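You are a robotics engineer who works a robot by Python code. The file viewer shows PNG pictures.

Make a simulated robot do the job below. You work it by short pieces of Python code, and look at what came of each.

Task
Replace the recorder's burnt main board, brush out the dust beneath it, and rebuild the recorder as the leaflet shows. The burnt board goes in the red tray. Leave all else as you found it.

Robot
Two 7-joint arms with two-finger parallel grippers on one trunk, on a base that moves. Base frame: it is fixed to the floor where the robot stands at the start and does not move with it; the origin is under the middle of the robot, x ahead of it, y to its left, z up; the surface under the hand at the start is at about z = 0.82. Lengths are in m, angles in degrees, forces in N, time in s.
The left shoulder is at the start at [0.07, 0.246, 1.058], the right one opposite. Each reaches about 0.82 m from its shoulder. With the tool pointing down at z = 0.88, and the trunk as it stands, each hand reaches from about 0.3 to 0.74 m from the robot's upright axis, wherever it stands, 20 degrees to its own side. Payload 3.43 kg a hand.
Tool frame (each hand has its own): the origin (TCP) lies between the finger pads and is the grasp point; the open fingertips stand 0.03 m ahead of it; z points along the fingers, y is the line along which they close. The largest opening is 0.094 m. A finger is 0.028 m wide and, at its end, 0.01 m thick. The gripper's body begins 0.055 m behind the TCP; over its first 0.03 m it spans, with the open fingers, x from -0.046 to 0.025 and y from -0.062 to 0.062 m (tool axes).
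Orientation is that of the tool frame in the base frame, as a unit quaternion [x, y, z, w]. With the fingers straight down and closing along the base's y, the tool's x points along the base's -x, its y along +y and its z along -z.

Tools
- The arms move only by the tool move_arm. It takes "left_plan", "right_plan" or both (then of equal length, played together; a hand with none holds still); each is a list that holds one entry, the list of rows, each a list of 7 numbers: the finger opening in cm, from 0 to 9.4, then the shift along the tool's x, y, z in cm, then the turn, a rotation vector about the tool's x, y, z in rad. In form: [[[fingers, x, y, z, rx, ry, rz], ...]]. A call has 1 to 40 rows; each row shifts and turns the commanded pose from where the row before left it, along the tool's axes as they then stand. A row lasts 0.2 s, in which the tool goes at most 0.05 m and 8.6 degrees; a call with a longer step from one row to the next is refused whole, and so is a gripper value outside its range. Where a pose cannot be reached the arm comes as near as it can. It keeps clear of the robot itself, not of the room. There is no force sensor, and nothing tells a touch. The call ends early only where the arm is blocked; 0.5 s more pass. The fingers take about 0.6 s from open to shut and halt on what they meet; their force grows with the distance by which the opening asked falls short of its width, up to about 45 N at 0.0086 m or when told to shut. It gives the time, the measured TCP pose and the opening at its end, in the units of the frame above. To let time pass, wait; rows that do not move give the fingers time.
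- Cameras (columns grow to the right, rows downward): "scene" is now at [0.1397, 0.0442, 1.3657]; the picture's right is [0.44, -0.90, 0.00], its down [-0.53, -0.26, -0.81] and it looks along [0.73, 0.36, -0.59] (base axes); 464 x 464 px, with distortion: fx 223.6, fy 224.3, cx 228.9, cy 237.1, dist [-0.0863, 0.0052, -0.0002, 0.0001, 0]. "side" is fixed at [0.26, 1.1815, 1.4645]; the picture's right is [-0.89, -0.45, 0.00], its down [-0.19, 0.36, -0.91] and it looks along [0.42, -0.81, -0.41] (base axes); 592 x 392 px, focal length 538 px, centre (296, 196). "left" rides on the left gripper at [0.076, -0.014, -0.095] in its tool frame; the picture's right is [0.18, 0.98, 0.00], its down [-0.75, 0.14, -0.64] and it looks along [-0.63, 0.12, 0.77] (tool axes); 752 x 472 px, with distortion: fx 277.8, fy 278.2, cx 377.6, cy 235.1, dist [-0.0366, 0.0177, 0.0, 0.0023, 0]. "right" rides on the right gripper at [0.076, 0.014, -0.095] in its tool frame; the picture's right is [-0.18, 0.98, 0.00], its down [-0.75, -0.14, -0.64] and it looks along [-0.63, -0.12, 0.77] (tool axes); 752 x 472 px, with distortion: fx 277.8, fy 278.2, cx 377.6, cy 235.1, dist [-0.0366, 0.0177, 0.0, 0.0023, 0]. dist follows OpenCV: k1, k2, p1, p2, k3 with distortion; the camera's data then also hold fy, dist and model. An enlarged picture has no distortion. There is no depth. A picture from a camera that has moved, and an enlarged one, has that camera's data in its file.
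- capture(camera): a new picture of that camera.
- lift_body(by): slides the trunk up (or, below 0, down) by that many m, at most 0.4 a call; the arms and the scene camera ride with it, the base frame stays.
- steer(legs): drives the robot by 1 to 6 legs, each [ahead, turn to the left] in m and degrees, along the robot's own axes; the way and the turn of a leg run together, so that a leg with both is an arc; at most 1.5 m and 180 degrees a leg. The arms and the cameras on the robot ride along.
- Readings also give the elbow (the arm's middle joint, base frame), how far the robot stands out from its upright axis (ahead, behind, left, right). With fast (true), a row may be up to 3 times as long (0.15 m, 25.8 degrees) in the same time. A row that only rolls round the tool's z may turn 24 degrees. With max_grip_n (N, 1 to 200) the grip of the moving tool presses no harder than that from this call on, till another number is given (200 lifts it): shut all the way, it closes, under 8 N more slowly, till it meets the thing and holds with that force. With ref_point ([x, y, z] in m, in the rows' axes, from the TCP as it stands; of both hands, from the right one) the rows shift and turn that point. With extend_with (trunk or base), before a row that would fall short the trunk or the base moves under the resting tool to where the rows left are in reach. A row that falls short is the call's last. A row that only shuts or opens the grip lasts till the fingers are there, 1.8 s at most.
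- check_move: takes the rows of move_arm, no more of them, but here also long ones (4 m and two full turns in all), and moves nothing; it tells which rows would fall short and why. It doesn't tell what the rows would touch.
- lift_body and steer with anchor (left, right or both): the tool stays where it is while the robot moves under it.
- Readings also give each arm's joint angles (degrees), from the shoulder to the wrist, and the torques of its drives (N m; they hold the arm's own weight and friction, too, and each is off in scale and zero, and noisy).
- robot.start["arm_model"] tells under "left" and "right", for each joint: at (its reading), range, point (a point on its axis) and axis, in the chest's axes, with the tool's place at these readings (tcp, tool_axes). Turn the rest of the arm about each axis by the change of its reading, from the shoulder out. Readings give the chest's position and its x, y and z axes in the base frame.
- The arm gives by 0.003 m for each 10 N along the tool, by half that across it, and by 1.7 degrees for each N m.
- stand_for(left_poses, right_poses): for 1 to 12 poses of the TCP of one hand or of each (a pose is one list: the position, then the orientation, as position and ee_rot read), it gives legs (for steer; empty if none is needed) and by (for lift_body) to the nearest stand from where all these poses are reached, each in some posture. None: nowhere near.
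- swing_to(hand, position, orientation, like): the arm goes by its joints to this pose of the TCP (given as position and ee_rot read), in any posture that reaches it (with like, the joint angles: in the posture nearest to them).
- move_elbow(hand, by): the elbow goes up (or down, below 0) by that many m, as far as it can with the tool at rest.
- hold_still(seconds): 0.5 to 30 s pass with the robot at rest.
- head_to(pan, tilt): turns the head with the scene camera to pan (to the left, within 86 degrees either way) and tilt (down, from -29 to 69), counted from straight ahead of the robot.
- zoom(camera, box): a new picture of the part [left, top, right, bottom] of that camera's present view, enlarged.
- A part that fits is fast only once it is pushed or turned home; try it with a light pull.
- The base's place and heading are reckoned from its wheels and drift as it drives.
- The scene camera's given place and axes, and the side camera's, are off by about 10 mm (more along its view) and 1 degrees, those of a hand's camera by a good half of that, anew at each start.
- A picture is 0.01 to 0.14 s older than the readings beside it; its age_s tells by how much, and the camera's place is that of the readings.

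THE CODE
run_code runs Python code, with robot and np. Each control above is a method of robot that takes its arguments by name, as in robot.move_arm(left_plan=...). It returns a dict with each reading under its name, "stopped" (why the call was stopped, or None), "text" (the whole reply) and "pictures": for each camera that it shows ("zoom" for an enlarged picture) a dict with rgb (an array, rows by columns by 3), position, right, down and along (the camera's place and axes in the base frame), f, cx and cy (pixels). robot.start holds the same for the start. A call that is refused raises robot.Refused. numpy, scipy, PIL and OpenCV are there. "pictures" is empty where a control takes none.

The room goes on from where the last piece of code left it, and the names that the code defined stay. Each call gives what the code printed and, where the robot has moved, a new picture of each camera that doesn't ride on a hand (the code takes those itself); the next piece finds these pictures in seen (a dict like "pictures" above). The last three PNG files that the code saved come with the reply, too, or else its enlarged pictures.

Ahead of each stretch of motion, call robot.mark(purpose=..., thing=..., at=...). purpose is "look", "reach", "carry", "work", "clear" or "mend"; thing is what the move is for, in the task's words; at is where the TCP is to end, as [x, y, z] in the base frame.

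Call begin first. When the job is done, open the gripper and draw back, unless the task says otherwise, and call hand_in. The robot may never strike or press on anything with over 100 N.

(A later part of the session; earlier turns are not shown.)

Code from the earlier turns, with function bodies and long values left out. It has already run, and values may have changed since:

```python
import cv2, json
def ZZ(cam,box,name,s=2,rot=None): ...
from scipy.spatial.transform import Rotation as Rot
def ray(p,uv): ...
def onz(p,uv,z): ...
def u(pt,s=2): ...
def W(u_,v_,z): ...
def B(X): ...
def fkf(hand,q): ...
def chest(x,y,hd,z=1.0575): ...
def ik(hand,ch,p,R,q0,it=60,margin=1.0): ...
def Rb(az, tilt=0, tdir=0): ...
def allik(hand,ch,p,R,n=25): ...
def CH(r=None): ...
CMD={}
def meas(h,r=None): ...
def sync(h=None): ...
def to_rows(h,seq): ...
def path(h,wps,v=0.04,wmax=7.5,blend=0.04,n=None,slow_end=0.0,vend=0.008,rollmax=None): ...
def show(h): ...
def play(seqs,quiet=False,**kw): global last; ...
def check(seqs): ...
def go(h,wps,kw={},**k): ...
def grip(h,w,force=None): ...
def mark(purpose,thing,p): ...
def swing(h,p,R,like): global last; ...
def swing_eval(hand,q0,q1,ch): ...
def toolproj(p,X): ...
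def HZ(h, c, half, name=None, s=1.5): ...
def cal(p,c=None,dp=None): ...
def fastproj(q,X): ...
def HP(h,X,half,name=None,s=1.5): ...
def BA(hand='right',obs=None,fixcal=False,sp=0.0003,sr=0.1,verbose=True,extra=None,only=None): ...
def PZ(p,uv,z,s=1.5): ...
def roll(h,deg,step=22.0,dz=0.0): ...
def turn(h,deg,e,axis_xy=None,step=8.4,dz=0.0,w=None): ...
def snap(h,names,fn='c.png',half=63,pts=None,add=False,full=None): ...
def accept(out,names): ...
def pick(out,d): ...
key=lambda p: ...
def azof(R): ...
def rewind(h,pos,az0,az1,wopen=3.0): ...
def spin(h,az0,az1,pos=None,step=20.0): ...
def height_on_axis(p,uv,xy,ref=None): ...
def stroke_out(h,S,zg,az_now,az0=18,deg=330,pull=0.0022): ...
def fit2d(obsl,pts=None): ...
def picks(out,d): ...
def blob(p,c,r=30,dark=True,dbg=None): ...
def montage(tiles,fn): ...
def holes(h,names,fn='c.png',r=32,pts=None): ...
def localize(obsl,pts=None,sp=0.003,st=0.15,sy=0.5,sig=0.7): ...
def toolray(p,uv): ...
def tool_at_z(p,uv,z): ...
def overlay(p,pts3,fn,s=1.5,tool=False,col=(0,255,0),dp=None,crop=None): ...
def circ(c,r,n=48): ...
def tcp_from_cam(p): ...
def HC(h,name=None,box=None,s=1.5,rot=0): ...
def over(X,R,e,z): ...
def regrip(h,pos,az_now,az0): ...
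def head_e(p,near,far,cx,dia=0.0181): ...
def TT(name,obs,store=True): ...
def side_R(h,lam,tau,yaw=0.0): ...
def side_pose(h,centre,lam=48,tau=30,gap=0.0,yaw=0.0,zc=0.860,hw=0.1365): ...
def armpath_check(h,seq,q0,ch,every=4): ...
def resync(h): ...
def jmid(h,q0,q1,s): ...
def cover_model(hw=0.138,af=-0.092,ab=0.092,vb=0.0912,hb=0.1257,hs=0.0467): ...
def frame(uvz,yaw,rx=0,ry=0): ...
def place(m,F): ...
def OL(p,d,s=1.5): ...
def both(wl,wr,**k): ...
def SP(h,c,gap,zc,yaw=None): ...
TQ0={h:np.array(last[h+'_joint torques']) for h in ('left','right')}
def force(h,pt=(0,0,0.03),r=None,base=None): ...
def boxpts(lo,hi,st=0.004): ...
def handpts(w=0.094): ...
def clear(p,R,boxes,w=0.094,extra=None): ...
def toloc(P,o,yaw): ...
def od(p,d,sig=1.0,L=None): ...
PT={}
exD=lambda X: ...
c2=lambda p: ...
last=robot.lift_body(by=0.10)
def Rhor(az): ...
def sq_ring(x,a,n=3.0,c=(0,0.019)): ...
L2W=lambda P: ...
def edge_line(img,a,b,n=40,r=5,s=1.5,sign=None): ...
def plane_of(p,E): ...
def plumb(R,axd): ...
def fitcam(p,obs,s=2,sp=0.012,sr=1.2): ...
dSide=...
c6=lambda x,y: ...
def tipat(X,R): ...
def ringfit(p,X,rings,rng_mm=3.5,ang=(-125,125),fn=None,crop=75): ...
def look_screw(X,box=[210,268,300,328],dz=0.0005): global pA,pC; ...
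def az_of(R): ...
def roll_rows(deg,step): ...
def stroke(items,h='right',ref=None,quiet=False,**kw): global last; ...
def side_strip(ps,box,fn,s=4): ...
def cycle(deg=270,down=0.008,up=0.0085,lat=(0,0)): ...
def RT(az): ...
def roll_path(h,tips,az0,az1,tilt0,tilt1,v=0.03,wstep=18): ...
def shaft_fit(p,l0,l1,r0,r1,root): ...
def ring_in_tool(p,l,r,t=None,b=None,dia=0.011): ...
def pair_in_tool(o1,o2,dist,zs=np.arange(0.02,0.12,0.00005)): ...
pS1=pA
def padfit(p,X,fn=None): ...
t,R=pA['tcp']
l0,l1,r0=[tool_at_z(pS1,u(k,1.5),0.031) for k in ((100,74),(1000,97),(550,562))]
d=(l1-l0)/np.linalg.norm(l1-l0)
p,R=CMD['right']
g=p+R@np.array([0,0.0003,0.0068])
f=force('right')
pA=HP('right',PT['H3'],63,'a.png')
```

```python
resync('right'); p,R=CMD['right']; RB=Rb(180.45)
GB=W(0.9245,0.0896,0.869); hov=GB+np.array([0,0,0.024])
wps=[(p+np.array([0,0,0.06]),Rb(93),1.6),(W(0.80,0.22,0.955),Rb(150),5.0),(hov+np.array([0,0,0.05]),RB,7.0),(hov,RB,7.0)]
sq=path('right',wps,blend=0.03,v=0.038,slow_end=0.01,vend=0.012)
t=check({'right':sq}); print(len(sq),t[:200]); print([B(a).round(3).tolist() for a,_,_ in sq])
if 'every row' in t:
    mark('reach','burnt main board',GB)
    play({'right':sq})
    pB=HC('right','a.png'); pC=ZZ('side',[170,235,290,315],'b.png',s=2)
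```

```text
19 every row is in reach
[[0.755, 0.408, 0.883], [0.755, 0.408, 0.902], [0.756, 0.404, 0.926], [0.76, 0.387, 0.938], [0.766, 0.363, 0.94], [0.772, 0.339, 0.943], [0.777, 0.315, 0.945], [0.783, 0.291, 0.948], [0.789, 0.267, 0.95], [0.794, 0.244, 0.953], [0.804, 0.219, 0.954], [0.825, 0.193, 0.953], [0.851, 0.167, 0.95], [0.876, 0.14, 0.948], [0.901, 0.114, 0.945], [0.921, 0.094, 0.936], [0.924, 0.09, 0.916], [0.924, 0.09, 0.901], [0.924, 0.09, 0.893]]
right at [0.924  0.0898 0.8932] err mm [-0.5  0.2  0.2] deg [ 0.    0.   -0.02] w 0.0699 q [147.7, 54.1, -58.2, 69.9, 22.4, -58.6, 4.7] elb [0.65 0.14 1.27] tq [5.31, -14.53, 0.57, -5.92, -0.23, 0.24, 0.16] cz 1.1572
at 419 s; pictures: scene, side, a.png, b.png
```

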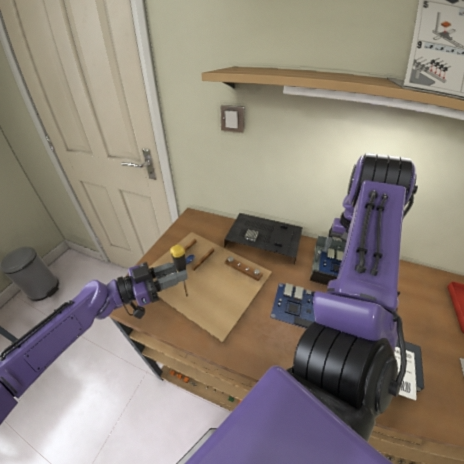

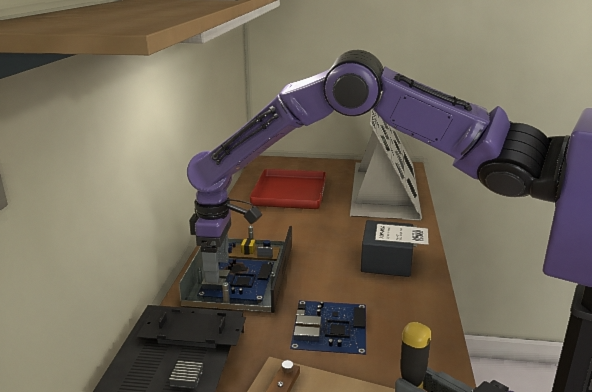

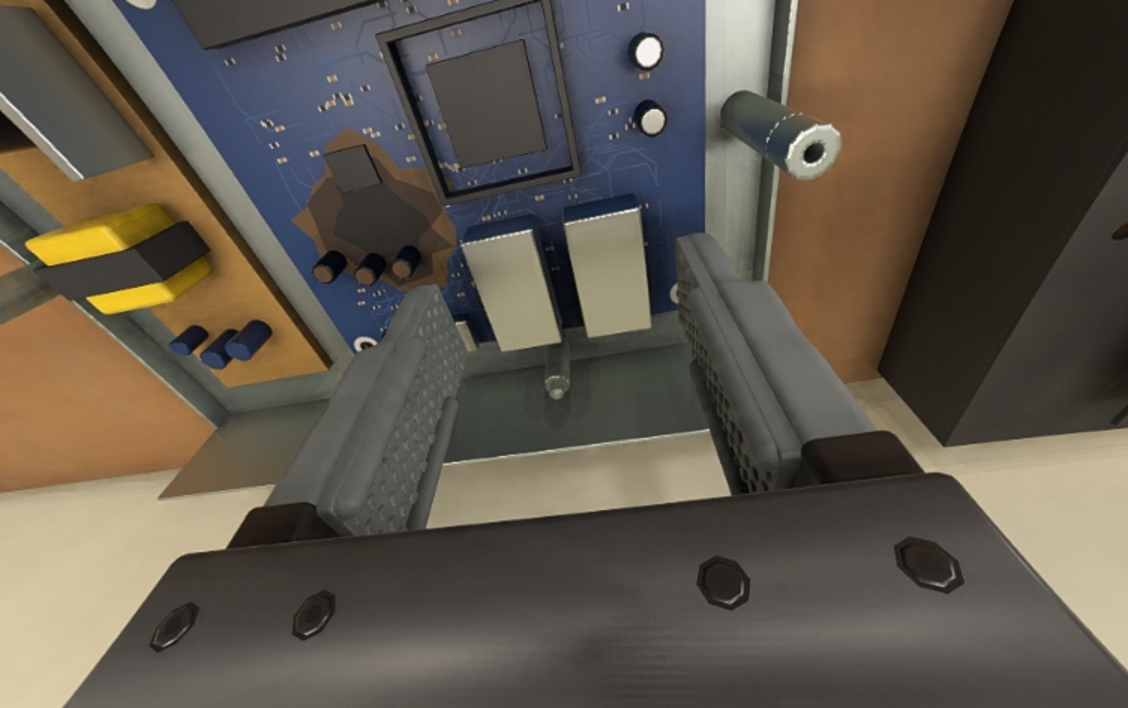

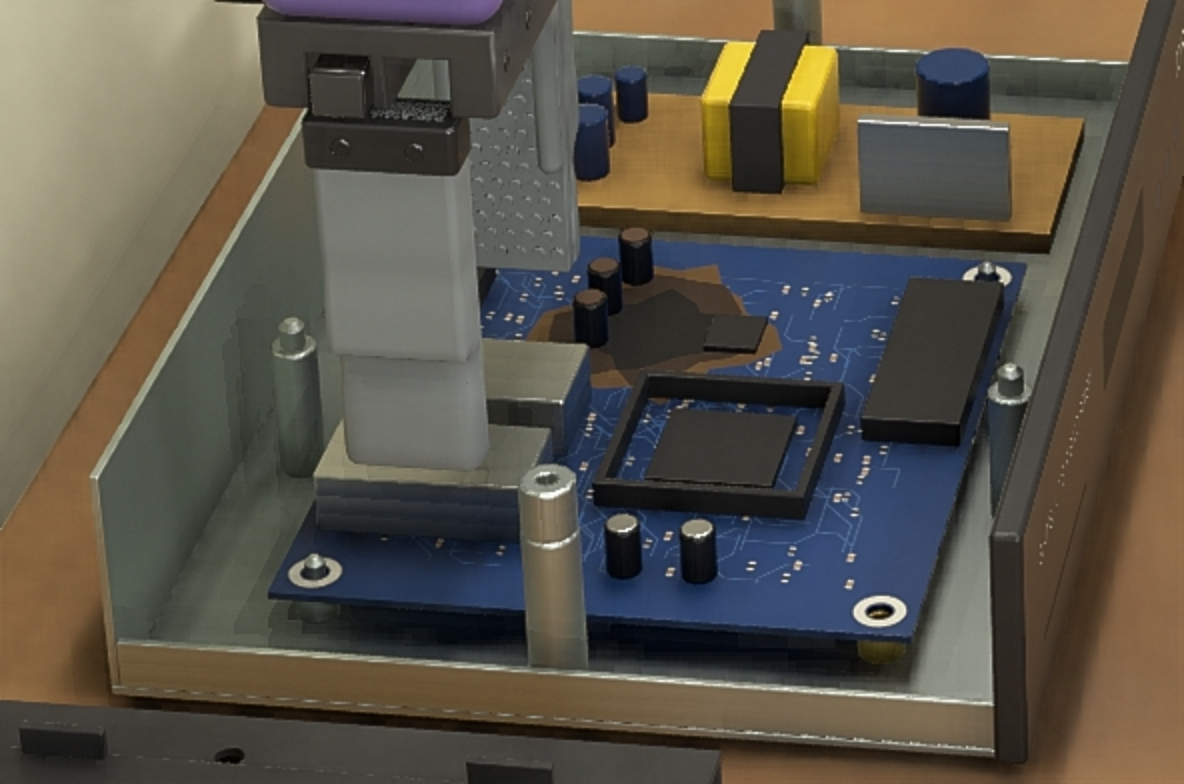

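```python
K=np.array([tool_at_z(pB,u(k,1.5),0.0457) for k in ((461,244),(640,207),(651,328),(500,351))]); print(K.round(4))
yc=K[:,1].mean(); xf=K[:2,0].mean(); print(yc,xf)
p,R=CMD['right']; g=p+R@np.array([np.clip(xf-0.017,-0.002,0.002),np.clip(yc,-0.002,0.002),0.0238])
play({'right':path('right',[(g,R,6.8)],v=0.014,slow_end=0.004,vend=0.004)})
play({'right':[(g,R,0.0)]},max_grip_n=25)
REF_seated=HC('right','a.png'); REF_pose=(meas('right'),CMD['right'])
TQ0['right']=np.array(last['right_joint torques'])
if 0.055<last['right_width']<0.06:
    mark('carry','burnt main board',W(0.82,-0.39,0.862))
    go('right',[(g+np.array([0,0,0.012]),R,0)],v=0.005)
    print(force('right'))
pC=ZZ('side',[170,235,290,315],'b.png',s=2)
```

```text
[[ 0.0184 -0.0298  0.0457]
 [ 0.0188  0.0283  0.0457]
 [-0.0278  0.0282  0.0457]
 [-0.0271 -0.0306  0.0457]]
-0.0009417918727001873 0.018562818622707134
right at [0.9227 0.0889 0.8694] err mm [-0.3  0.3  0.2] deg [-0.11  0.02 -0.02] w 0.0679 q [145.2, 56.6, -55.8, 69.3, 21.3, -55.9, 3.9] elb [0.66 0.14 1.26] tq [4.95, -13.81, 0.71, -6.23, -0.22, 0.21, 0.12] cz 1.1572
right at [0.9226 0.0894 0.8691] err mm [-0.3  0.7 -0.1] deg [-0.13 -0.09 -0.02] w 0.0577 q [145.2, 56.6, -55.7, 69.4, 21.3, -55.8, 3.9] elb [0.66 0.13 1.26] tq [5.33, -14.11, 0.52, -6.49, -0.33, 0.24, 0.1] cz 1.1572
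right at [0.9233 0.0874 0.8814] err mm [ 0.3 -1.2  0.2] deg [-0.02 -0.11 -0.02] w 0.0577 q [146.8, 55.3, -57.4, 70.0, 22.0, -56.9, 3.9] elb [0.65 0.13 1.27] tq [6.14, -14.85, 0.23, -6.83, -0.18, -0.01, 0.2] cz 1.1572
[-1.3  0.7  3. ]
at 423 s; pictures: scene, side, a.png, b.png
```

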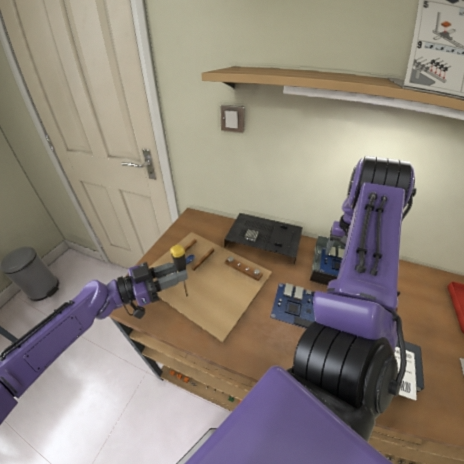

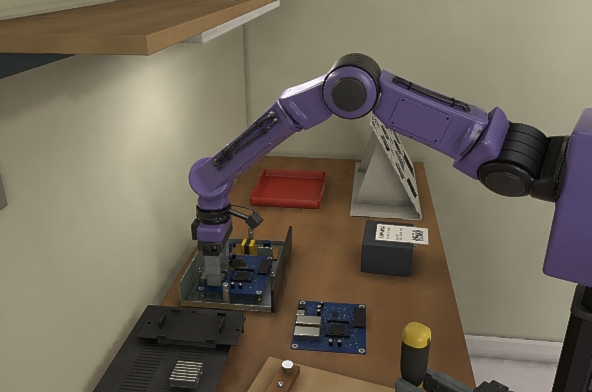

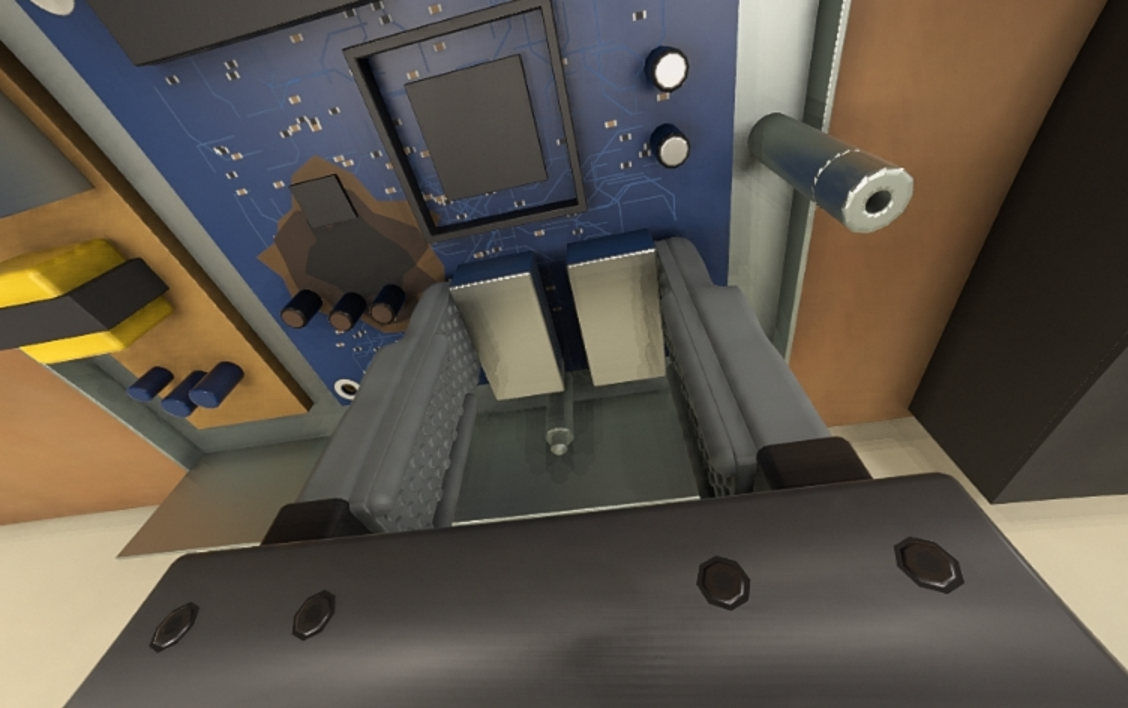

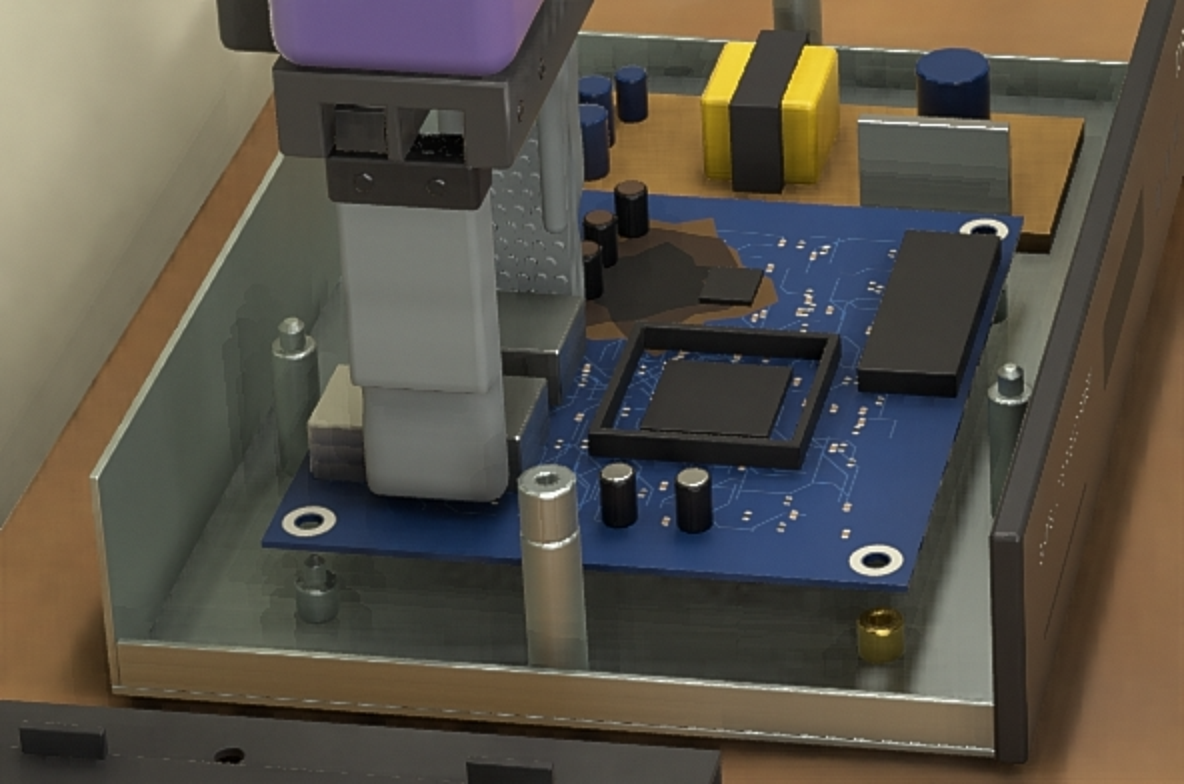

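```python
def sidecal(p,d=None):
    d=dSide if d is None else d
    q=dict(p); R=np.stack([p['right'],p['down'],p['along']],1); R=cv2.Rodrigues(d[3:].copy())[0]@R
    q['position']=np.array(p['position'])+d[:3]; q['right'],q['down'],q['along']=R.T; return q
pT=ZZ('side',[235,75,445,235],'a.png',s=2)
pT2=ZZ('scene',[364,250,464,464],'b.png',s=2)
for az,tc in ((270,(0.814,-0.386)),(180,(0.867,-0.405))):
    q=Rot.from_matrix(Rb(az)).as_quat(); r=robot.stand_for(right_poses=[[float(x) for x in [*W(*tc,0.862),*q]],[float(x) for x in [*W(*tc,0.92),*q]]]); print(r['text'])
```

```text
legs: [[0.0, 26.6], [-0.3354, 0.0], [0.0, -26.6]]
by: 0.0
legs: [[0.0, 23.2], [-0.5712, 0.0], [0.0, -23.2]]
by: 0.0
at 423 s; pictures: scene, side, a.png, b.png
```

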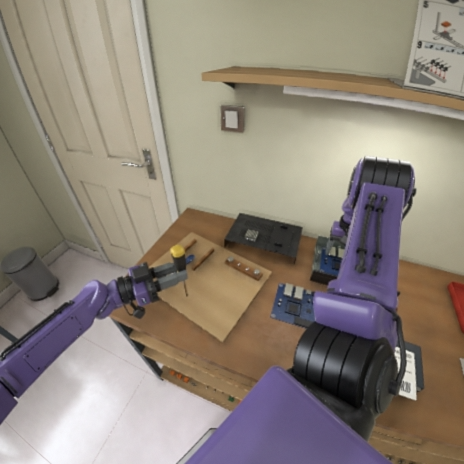

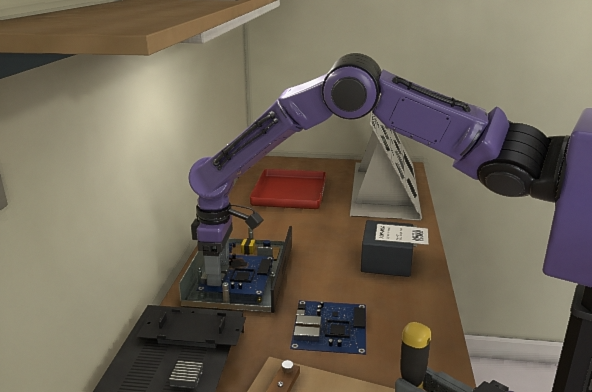

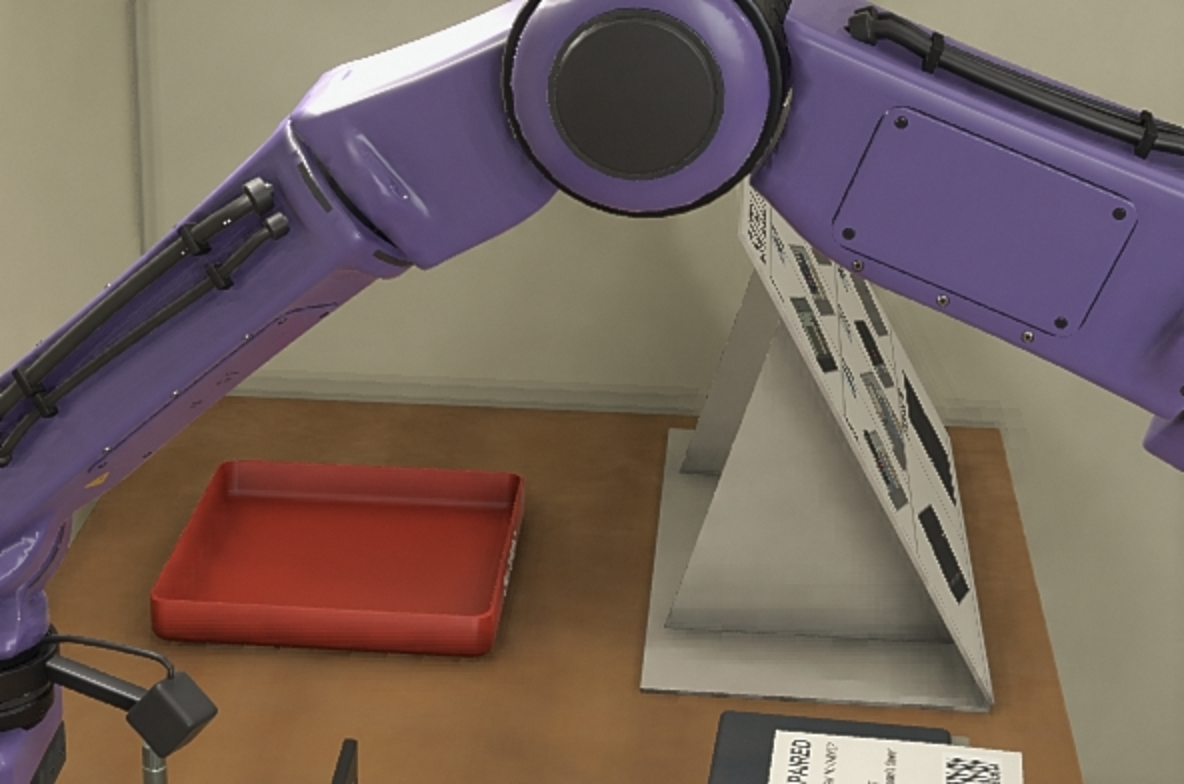

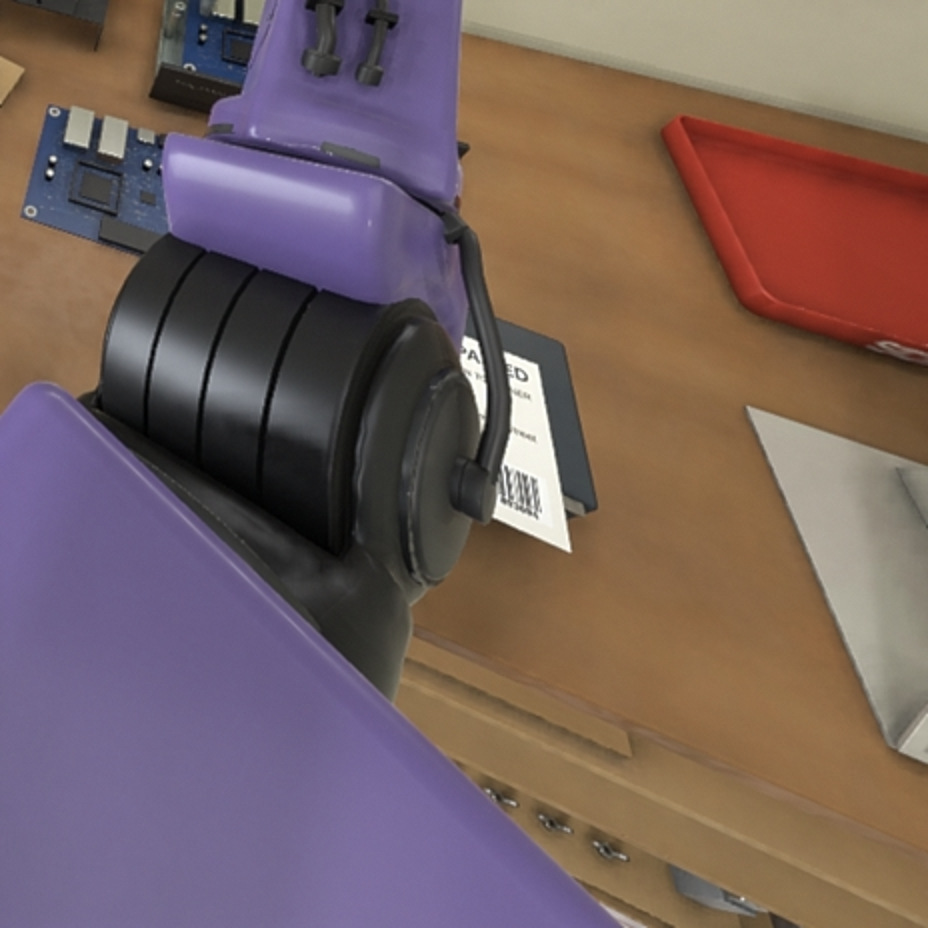

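```python
qT=sidecal(pT)
f=lambda k,z: B(onz(qT,np.array([u(k,2)]),z)).reshape(3).round(3)
print('leaflet base',f((641,689),0.822),f((992,708),0.822),f((668,430),0.822))
def onv(q,k,v):
    o=B(q['position']); d=B(ray(q,u(k,2))[0]); return (o+d*(v-o[1])/d[1]).round(3)
vb=f((992,708),0.822)[1]; print('top corner',onv(qT,(738,235),vb))
print('tray bottom',f((155,639),0.8215),f((490,655),0.8215))
vt=f((155,639),0.8215)[1]; print('rim',onv(qT,(152,599),vt+0.002),onv(qT,(492,617),vt+0.002))
zr=onv(qT,(152,599),vt+0.002)[2]; print(f((222,461),zr),f((526,476),zr))
```

```text
leaflet base [ 0.661 -0.297  0.822] [ 0.47  -0.298  0.822] [ 0.659 -0.711  0.822]
top corner [ 0.622 -0.298  1.083]
tray bottom [ 0.942 -0.328  0.822] [ 0.748 -0.331  0.822]
rim [ 0.943 -0.326  0.848] [ 0.747 -0.326  0.848]
[ 0.943 -0.546  0.848] [ 0.745 -0.545  0.848]
at 423 s; pictures: none, as the robot has not moved
```

```python
print('far top corner',onv(sidecal(seen['side']),(2*372,2*88),-0.711))
p,R=CMD['right']
MID=W(0.855,-0.085,0.95)
wps=[(np.array([p[0],p[1],0.942]),RB,0),(W(0.868,0.03,0.95),Rb(200),0),(MID,Rb(270),0)]
sq=path('right',wps,blend=0.012,v=0.025)
BC=np.array([[a,b,0.035] for a in (0.1035,-0.0335) for b in (0.052,-0.099)])
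for a,Ra,w in sq: C=B(BC@Ra.T+a); print(B(a).round(3),round(az_of(Ra)),C[:,0].max().round(3),C[:,2].min().round(3))
t=check({'right':sq}); print(t[:200])
if 'every row' in t:
    play({'right':sq})
    pB=HC('right','a.png'); pD0=ZZ('side',[170,235,290,315],'b.png',s=2)
```

```text
far top corner [ 0.618 -0.711  1.08 ]
[0.923 0.089 0.889] 180 0.957 0.854
[0.923 0.089 0.909] 180 0.957 0.874
[0.923 0.088 0.933] 181 0.957 0.898
[0.912 0.077 0.944] 184 0.953 0.909
[0.895 0.059 0.946] 190 0.946 0.911
[0.879 0.041 0.948] 196 0.938 0.913
[0.868 0.026 0.95 ] 203 0.937 0.915
[0.866 0.013 0.95 ] 210 0.945 0.915
[0.865 0.001 0.95 ] 217 0.952 0.915
[ 0.863 -0.011  0.95 ] 225 0.957 0.915
[ 0.862 -0.023  0.95 ] 232 0.961 0.915
[ 0.861 -0.035  0.95 ] 240 0.963 0.915
[ 0.859 -0.047  0.95 ] 247 0.963 0.915
[ 0.858 -0.059  0.95 ] 254 0.962 0.915
[ 0.857 -0.071  0.95 ] 262 0.959 0.915
[ 0.855 -0.081  0.95 ] 268 0.956 0.915
[ 0.855 -0.085  0.95 ] 270 0.954 0.915
every row is in reach
right at [ 0.8563 -0.0857  0.9491] err mm [ 1.3 -0.7 -0.9] deg [-0.13  0.19 -0.26] w 0.0577 q [152.4, 51.4, -92.7, 77.3, 54.3, -67.9, -118.1] elb [0.64 0.12 1.3 ] tq [1.07, -15.48, -3.08, -5.95, -0.15, 0.16, 0.08] cz 1.1575
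at 426 s; pictures: scene, side, a.png, b.png
```

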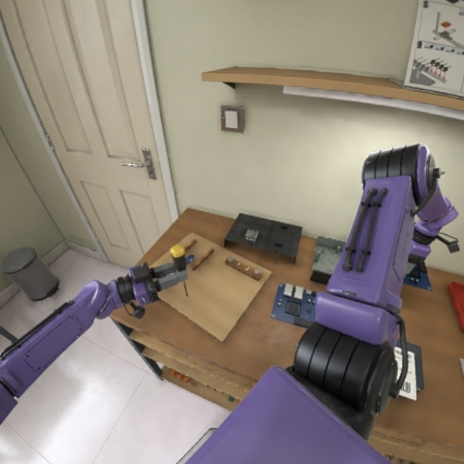

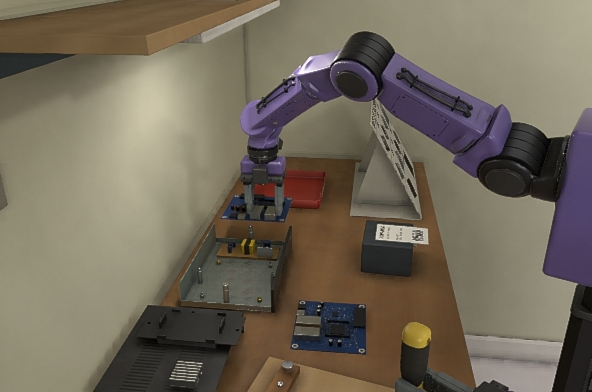

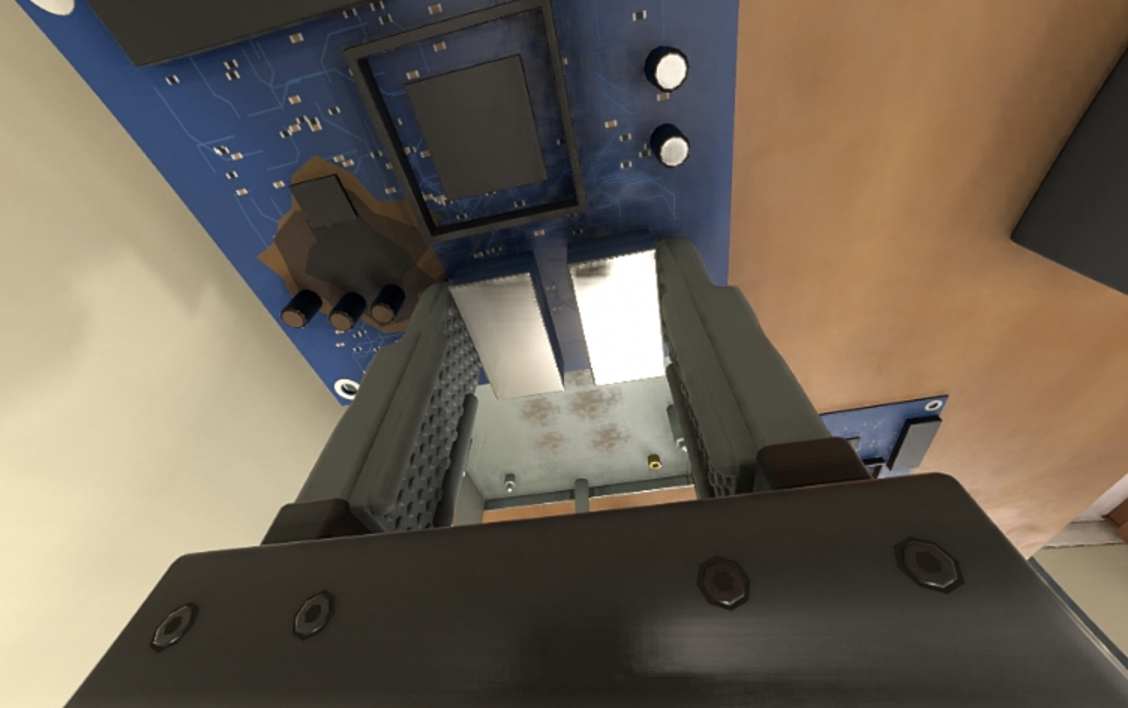

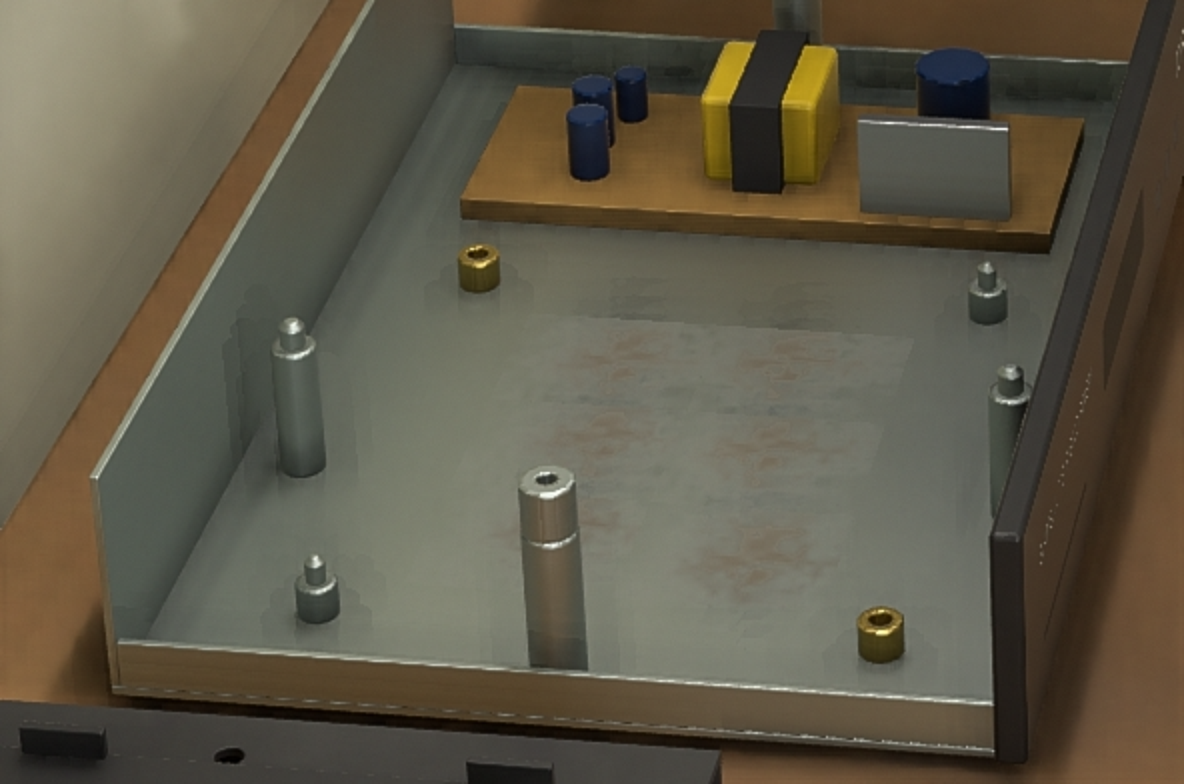

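```python
def chest_after(legs):
    x,y,hd=last['robot x, y, heading']; c,Rc=CH(); b=np.array([x,y,0.]); rel=Rot.from_euler('z',-hd,degrees=True).apply(c-b); hd0=hd
    for a,tn in legs:
        for k in range(50):
            hd+=tn/100; b=b+a/50*np.array([np.cos(np.radians(hd)),np.sin(np.radians(hd)),0]); hd+=tn/100
    return (b+Rot.from_euler('z',hd,degrees=True).apply(rel),Rot.from_euler('z',hd-hd0,degrees=True).as_matrix()@Rc),B(b),hd
def leaf_clear(P):
    P=B(P); seg=np.vstack([np.linspace(P[i],P[j],30) for i,j in ((1,3),(3,5))])
    L=np.array([[0.47+0.152*s,v,0.822+0.261*s] for s in np.linspace(0,1,15) for v in np.linspace(-0.298,-0.5,12)])
    return np.linalg.norm(seg[:,None]-L[None],axis=2).min()
TR=W(0.812,-0.378,0.861)
for legs in ([[0,23],[-0.22,0]],[[0,23],[-0.25,0]],[[0,23],[-0.28,0]]):
    ch2,b,hd=chest_after(legs); q=np.array(last['right_joint angles'])
    q,e,P=ik('right',ch2,MID,Rb(270),q); out=[]
    for X in (W(0.84,-0.2,0.945),W(0.82,-0.33,0.925),TR+np.array([0,0,0.04]),TR):
        q,e,P=ik('right',ch2,X,Rb(270),q); out.append((round(e,4),round(leaf_clear(P),3)))
    print(legs,b.round(3),out,q.round(0),B(P[1]).round(3),B(P[3]).round(3))
```

```text
[[0, 23], [-0.22, 0]] [ 0.13  -0.029  0.   ] [(np.float64(0.0), np.float64(0.242)), (np.float64(0.0415), np.float64(0.178)), (np.float64(0.0714), np.float64(0.158)), (np.float64(0.0001), np.float64(0.113))] [ 127.  117. -139.   38.  144. -104. -118.] [0.378 0.036 1.157] [ 0.624 -0.102  1.084]
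[[0, 23], [-0.25, 0]] [ 0.13  -0.059  0.   ] [(np.float64(0.0), np.float64(0.24)), (np.float64(0.0211), np.float64(0.174)), (np.float64(0.0507), np.float64(0.153)), (np.float64(0.0001), np.float64(0.124))] [ 140.  109. -143.   51.  136. -102. -123.] [0.377 0.006 1.157] [ 0.643 -0.09   1.088]
[[0, 23], [-0.28, 0]] [ 0.129 -0.089  0.   ] [(np.float64(0.0), np.float64(0.239)), (np.float64(0.0), np.float64(0.17)), (np.float64(0.0), np.float64(0.135)), (np.float64(0.0001), np.float64(0.13))] [ 151.  101. -145.   60.  125.  -97. -128.] [ 0.376 -0.024  1.157] [ 0.656 -0.086  1.107]
at 426 s; pictures: none, as the robot has not moved
```

```python
for legs in ([[0,24],[-0.15,-24]],[[0,24],[-0.17,-24]],[[0,24],[-0.14,0],[0,-24]],[[0,24],[-0.25,0]]):
    q=np.array(last['right_joint angles']); emax=0
    for k in np.linspace(0,len(legs),24)[1:]:
        i=min(int(k),len(legs)-1); fr_=k-i
        ch2,b,hd=chest_after(legs[:i]+[[legs[i][0]*fr_,legs[i][1]*fr_]]); q,e,P=ik('right',ch2,MID,Rb(270),q); emax=max(emax,e)
    Xs=np.vstack([np.linspace(MID,W(0.82,-0.33,0.925),12),np.linspace(W(0.82,-0.33,0.925),TR+np.array([0,0,0.04]),4),np.linspace(TR+np.array([0,0,0.04]),TR,4)]); es=[];cs=[]
    for X in Xs:
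        q,e,P=ik('right',ch2,X,Rb(270),q); es.append(e); cs.append(leaf_clear(P))
    print(legs,b.round(3),'anchor err',round(emax,4),'path err',round(max(es),4),'clear',round(min(cs),3),q.round(0),B(P[1]).round(3),B(P[3]).round(3))
```

```text
[[0, 24], [-0.15, -24]] [0.104 0.046 0.   ] anchor err 0.0335 path err 0.0001 clear 0.103 [ 157.   87. -120.   40.   82.  -82. -123.] [0.357 0.008 1.157] [ 0.614 -0.127  1.154]
[[0, 24], [-0.17, -24]] [0.1   0.026 0.   ] anchor err 0.0335 path err 0.0001 clear 0.104 [ 153.   82. -109.   46.   74.  -78. -124.] [ 0.352 -0.011  1.157] [ 0.616 -0.134  1.172]
[[0, 24], [-0.14, 0], [0, -24]] [0.135 0.051 0.   ] anchor err 0.0368 path err 0.0001 clear 0.125 [ 157.   82. -118.   52.   79.  -77. -131.] [0.388 0.014 1.157] [ 0.65  -0.112  1.176]
[[0, 24], [-0.25, 0]] [ 0.134 -0.059  0.   ] anchor err 0.0336 path err 0.0001 clear 0.125 [ 139.  111. -145.   50.  140. -104. -122.] [0.38  0.01  1.157] [ 0.643 -0.089  1.082]
at 426 s; pictures: none, as the robot has not moved
```

```python
legs=[[0,24],[-0.17,-24]]; q=np.array(last['right_joint angles'])
for k in np.linspace(0,2,13)[1:]:
    i=min(int(k),1); fr_=k-i
    ch2,b,hd=chest_after(legs[:i]+[[legs[i][0]*fr_,legs[i][1]*fr_]]); q,e,P=ik('right',ch2,MID,Rb(270),q,it=300); print(round(k,2),q.round(0),round(e,4),B(P[1]).round(3),B(P[3]).round(2),np.linalg.norm(P[5]-P[1]).round(3))
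```

```text
0.17 [ 157.   55. -101.   75.   57.  -70. -120.] 0.0001 [0.391 0.172 1.157] [0.65 0.13 1.29] 0.531
0.33 [ 162.   59. -111.   72.   61.  -73. -122.] 0.0001 [0.391 0.189 1.157] [0.65 0.14 1.28] 0.539
0.5 [ 169.   64. -123.   69.   67.  -76. -123.] 0.0 [0.391 0.207 1.157] [0.66 0.16 1.26] 0.549
0.67 [ 169.   72. -137.   65.   83.  -85. -124.] 0.0001 [0.389 0.225 1.157] [0.67 0.18 1.23] 0.56
0.83 [ 169.   77. -146.   66.   93.  -87. -127.] 0.0133 [0.386 0.243 1.157] [0.67 0.21 1.21] 0.556
1.0 [ 169.   75. -146.   73.   90.  -78. -132.] 0.0408 [0.382 0.26  1.157] [0.67 0.25 1.22] 0.539
1.17 [ 169.   75. -143.   65.   90.  -88. -124.] 0.0 [0.385 0.214 1.157] [0.67 0.18 1.22] 0.558
1.33 [ 157.   64. -118.   74.   76.  -78. -123.] 0.0001 [0.385 0.168 1.157] [0.66 0.16 1.26] 0.534
1.5 [ 149.   55. -103.   80.   68.  -72. -120.] 0.0 [0.381 0.123 1.157] [0.64 0.13 1.28] 0.518
1.67 [ 144.   48.  -91.   83.   64.  -69. -116.] 0.0 [0.375 0.078 1.157] [0.63 0.11 1.3 ] 0.507
1.83 [ 139.   42.  -81.   84.   61.  -68. -110.] 0.0 [0.365 0.033 1.157] [0.61 0.08 1.3 ] 0.504
2.0 [ 134.   37.  -72.   83.   60.  -67. -104.] 0.0 [ 0.352 -0.011  1.157] [0.6  0.06 1.3 ] 0.508
at 426 s; pictures: none, as the robot has not moved
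```

```python
legs=[[-0.08,20],[-0.08,-20]]
ch2,b,hd=chest_after(legs); print(b)
base0=list(last['robot x, y, heading'])
mark('carry','burnt main board (base toward the red tray)',MID)
last=robot.steer(legs=legs,anchor='right'); print(last['text'])
resync('right'); resync('left')
print(B(CMD['right'][0]),B(CMD['left'][0]))
pB=HC('right','a.png')
```

```text
[0.0962 0.0369 0.    ]
t: 433.3
left_position: [0.3432, 0.5235, 0.9925]
left_ee_rot: [0.118, 0.717, -0.118, 0.677]
left_width: 0.0275
left_joint angles: [77.2, 0.8, 80.7, 62.4, 16.8, -50.4, -93.7]
left_joint torques: [15.84, -1.32, 8.38, 1.6, 0.89, 0.03, -0.02]
left_elbow: [-0.1211, 0.4317, 1.089]
right_position: [0.8335, 0.2165, 0.9491]
right_ee_rot: [0.821, -0.571, -0.002, -0.002]
right_width: 0.0577
right_joint angles: [139.5, 39.6, -73.0, 81.5, 53.5, -65.7, -102.7]
right_joint torques: [6.7, -12.96, -3.43, -5.57, -0.2, 0.24, 0.09]
right_elbow: [0.5418, 0.2495, 1.3064]
trunk travel left (down, up): [-0.737, 0.103]
robot x, y, heading: [0.0788, 0.0637, 86.5]
stands out: [0.578, 0.272, 0.309, 0.798]
chest position: [0.0791, 0.0675, 1.1574]
chest axes: [[0.0591, 0.9983, -0.0001], [-0.9983, 0.0591, 0.0005], [0.0005, 0.0001, 1.0]]
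head pan, tilt: [-45.1, 42.1]
[ 0.8565 -0.0852  0.9498] [0.5042 0.3714 0.9925]
at 433 s; pictures: scene, side, a.png
```

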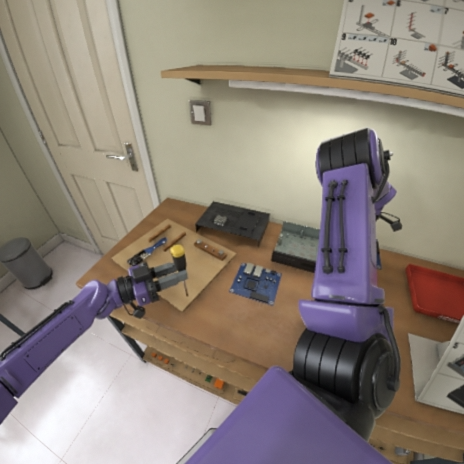

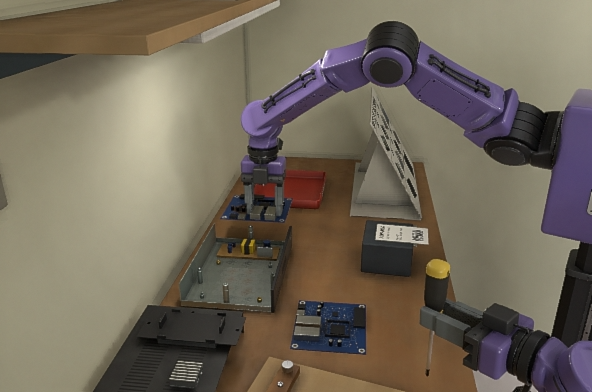

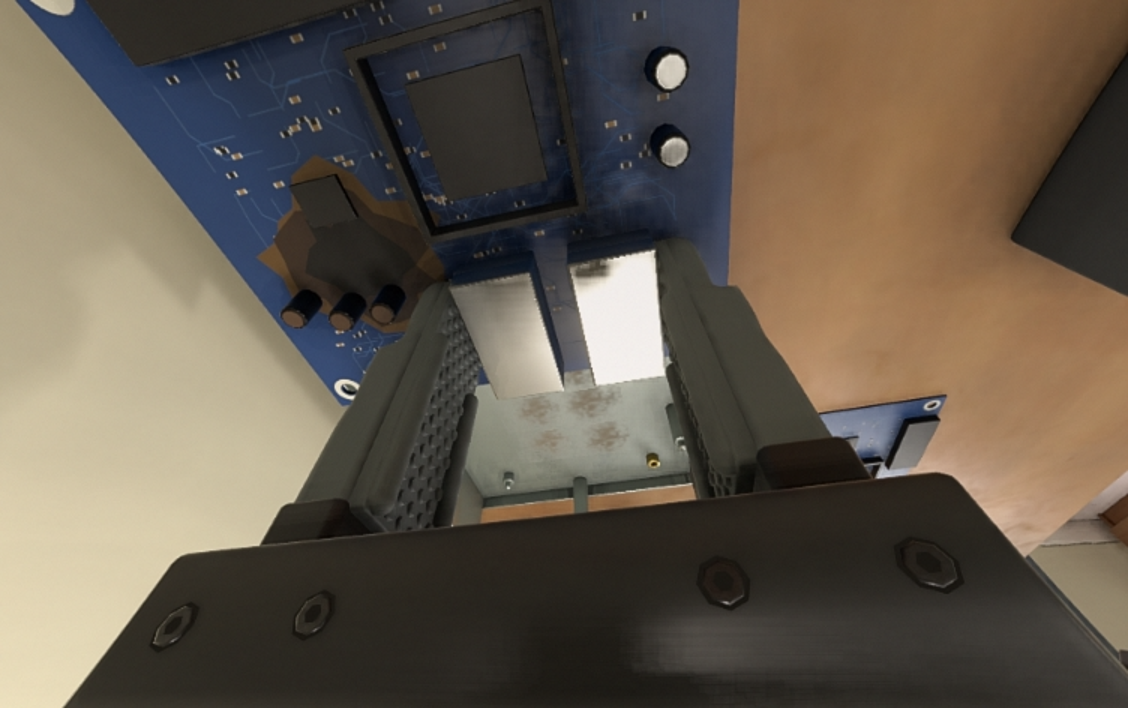

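```python
TR=W(0.814,-0.380,0.861)
wps=[(W(0.83,-0.28,0.945),Rb(270),0),(TR+np.array([0,0,0.065]),Rb(270),0)]
sq=path('right',wps,blend=0.04,v=0.03)
full=sq+[(TR+np.array([0,0,z]),Rb(270),0) for z in (0.04,0.02,0)]
t=check({'right':full}); print(t[:400])
if 'every row' in t:
    mark('carry','burnt main board',TR)
    play({'right':sq})
    c,Rc=CH(); P=fkf('right',last['right_joint angles'])[2]@Rc.T+c; print('leaflet clearance (centre line)',leaf_clear(P))
    pB=HC('right','a.png'); pT=ZZ('side',[235,75,445,235],'b.png',s=2); ZZ('scene',[344,200,464,420],'c.png',s=2)
```

```text
every row is in reach
right at [ 0.8128 -0.3801  0.9238] err mm [-1.2 -0.1 -2.2] deg [ 0.07 -0.09  0.06] w 0.0577 q [147.9, 81.3, -119.2, 44.0, 90.9, -91.2, -121.0] elb [ 0.61 -0.11  1.18] tq [-3.96, -17.35, -4.81, -3.45, -0.15, 0.16, 0.16] cz 1.1579
leaflet clearance (centre line) 0.12277532053756857
at 437 s; pictures: scene, side, a.png, b.png, c.png
```

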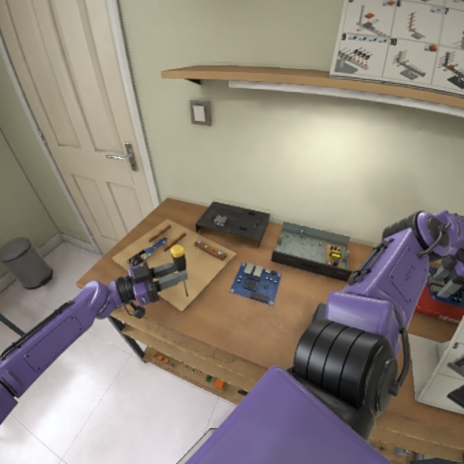

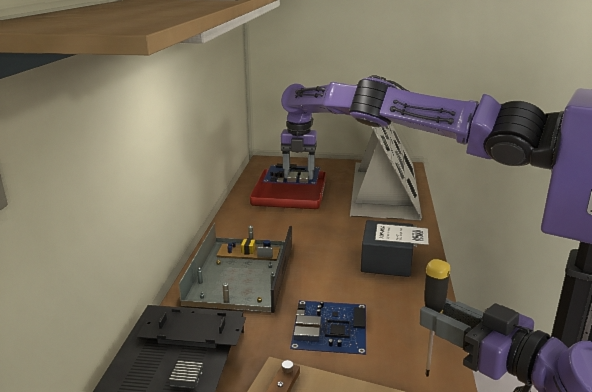

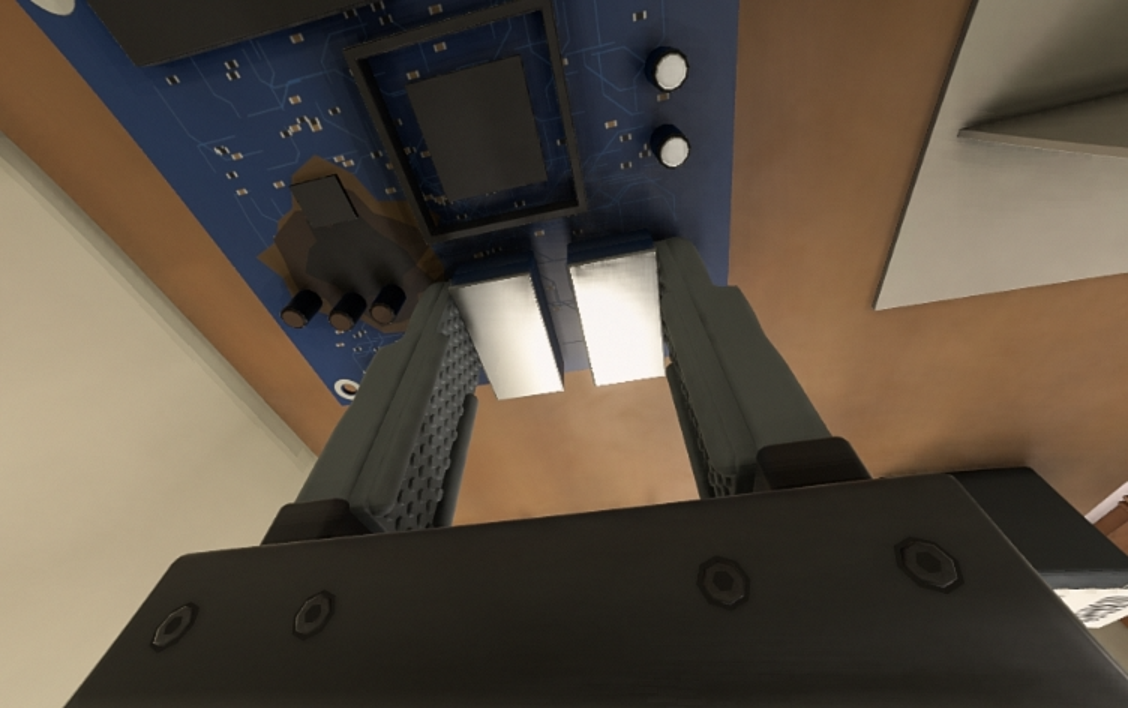

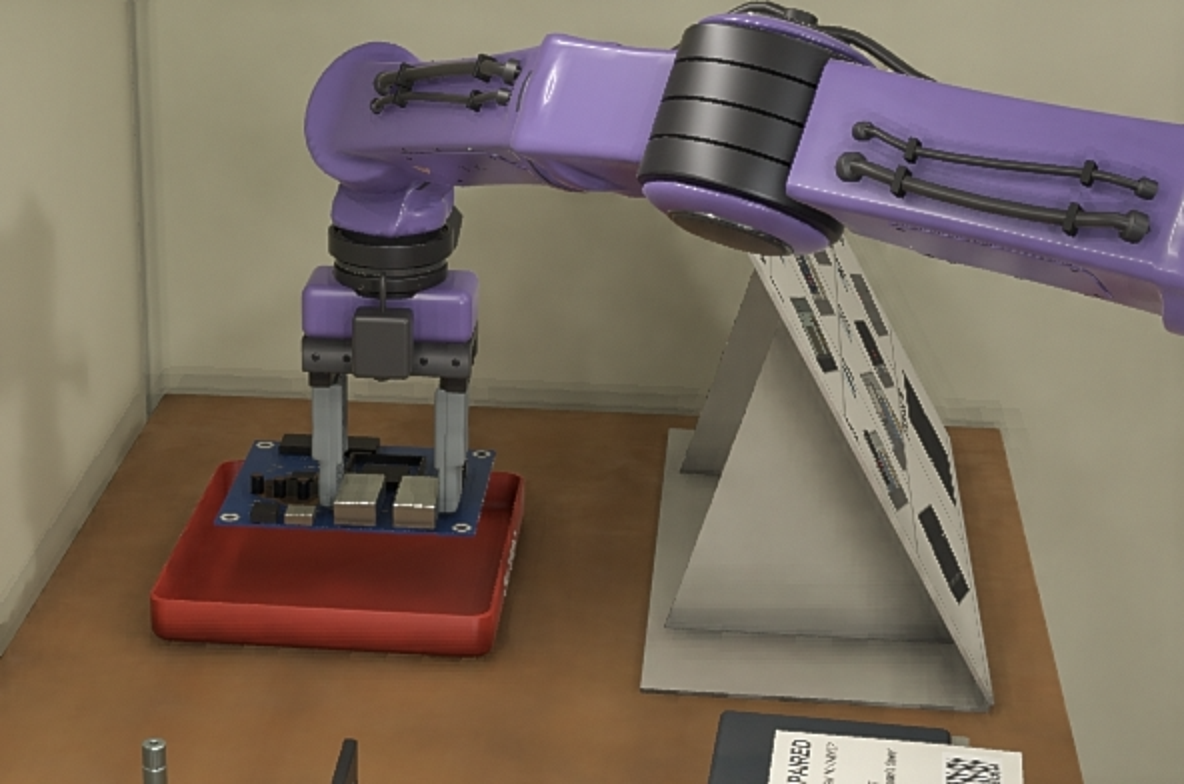

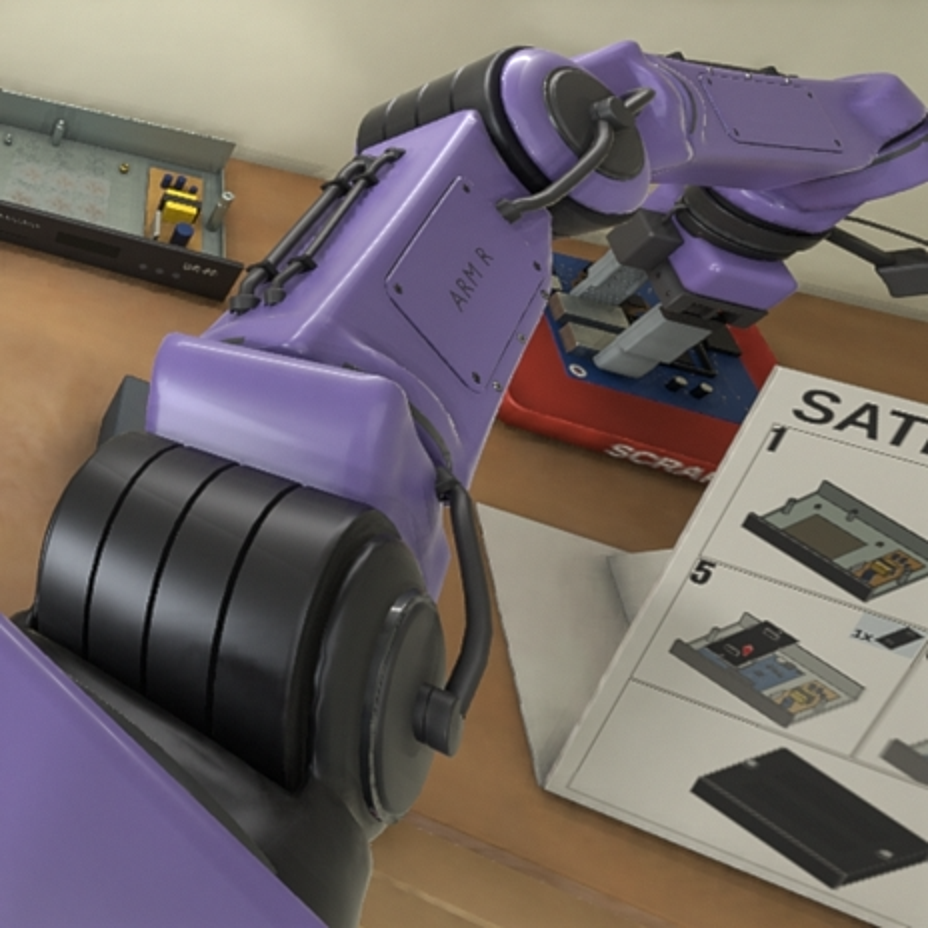

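```python
qT=sidecal(pT)
print('board near corners',f((215,527),0.8895),f((478,535),0.8895))
print('leaflet corner by hand camera',PZ(pB,(875,309),0.823).round(4))
p,R=meas('right'); print(B(BC@R.T+p).round(3))
```

```text
board near corners [ 0.907 -0.338  0.89 ] [ 0.757 -0.345  0.89 ]
leaflet corner by hand camera [ 0.6636 -0.2997  0.823 ]
[[ 0.761 -0.484  0.889]
 [ 0.912 -0.483  0.889]
 [ 0.761 -0.347  0.889]
 [ 0.912 -0.346  0.889]]
at 437 s; pictures: none, as the robot has not moved
```

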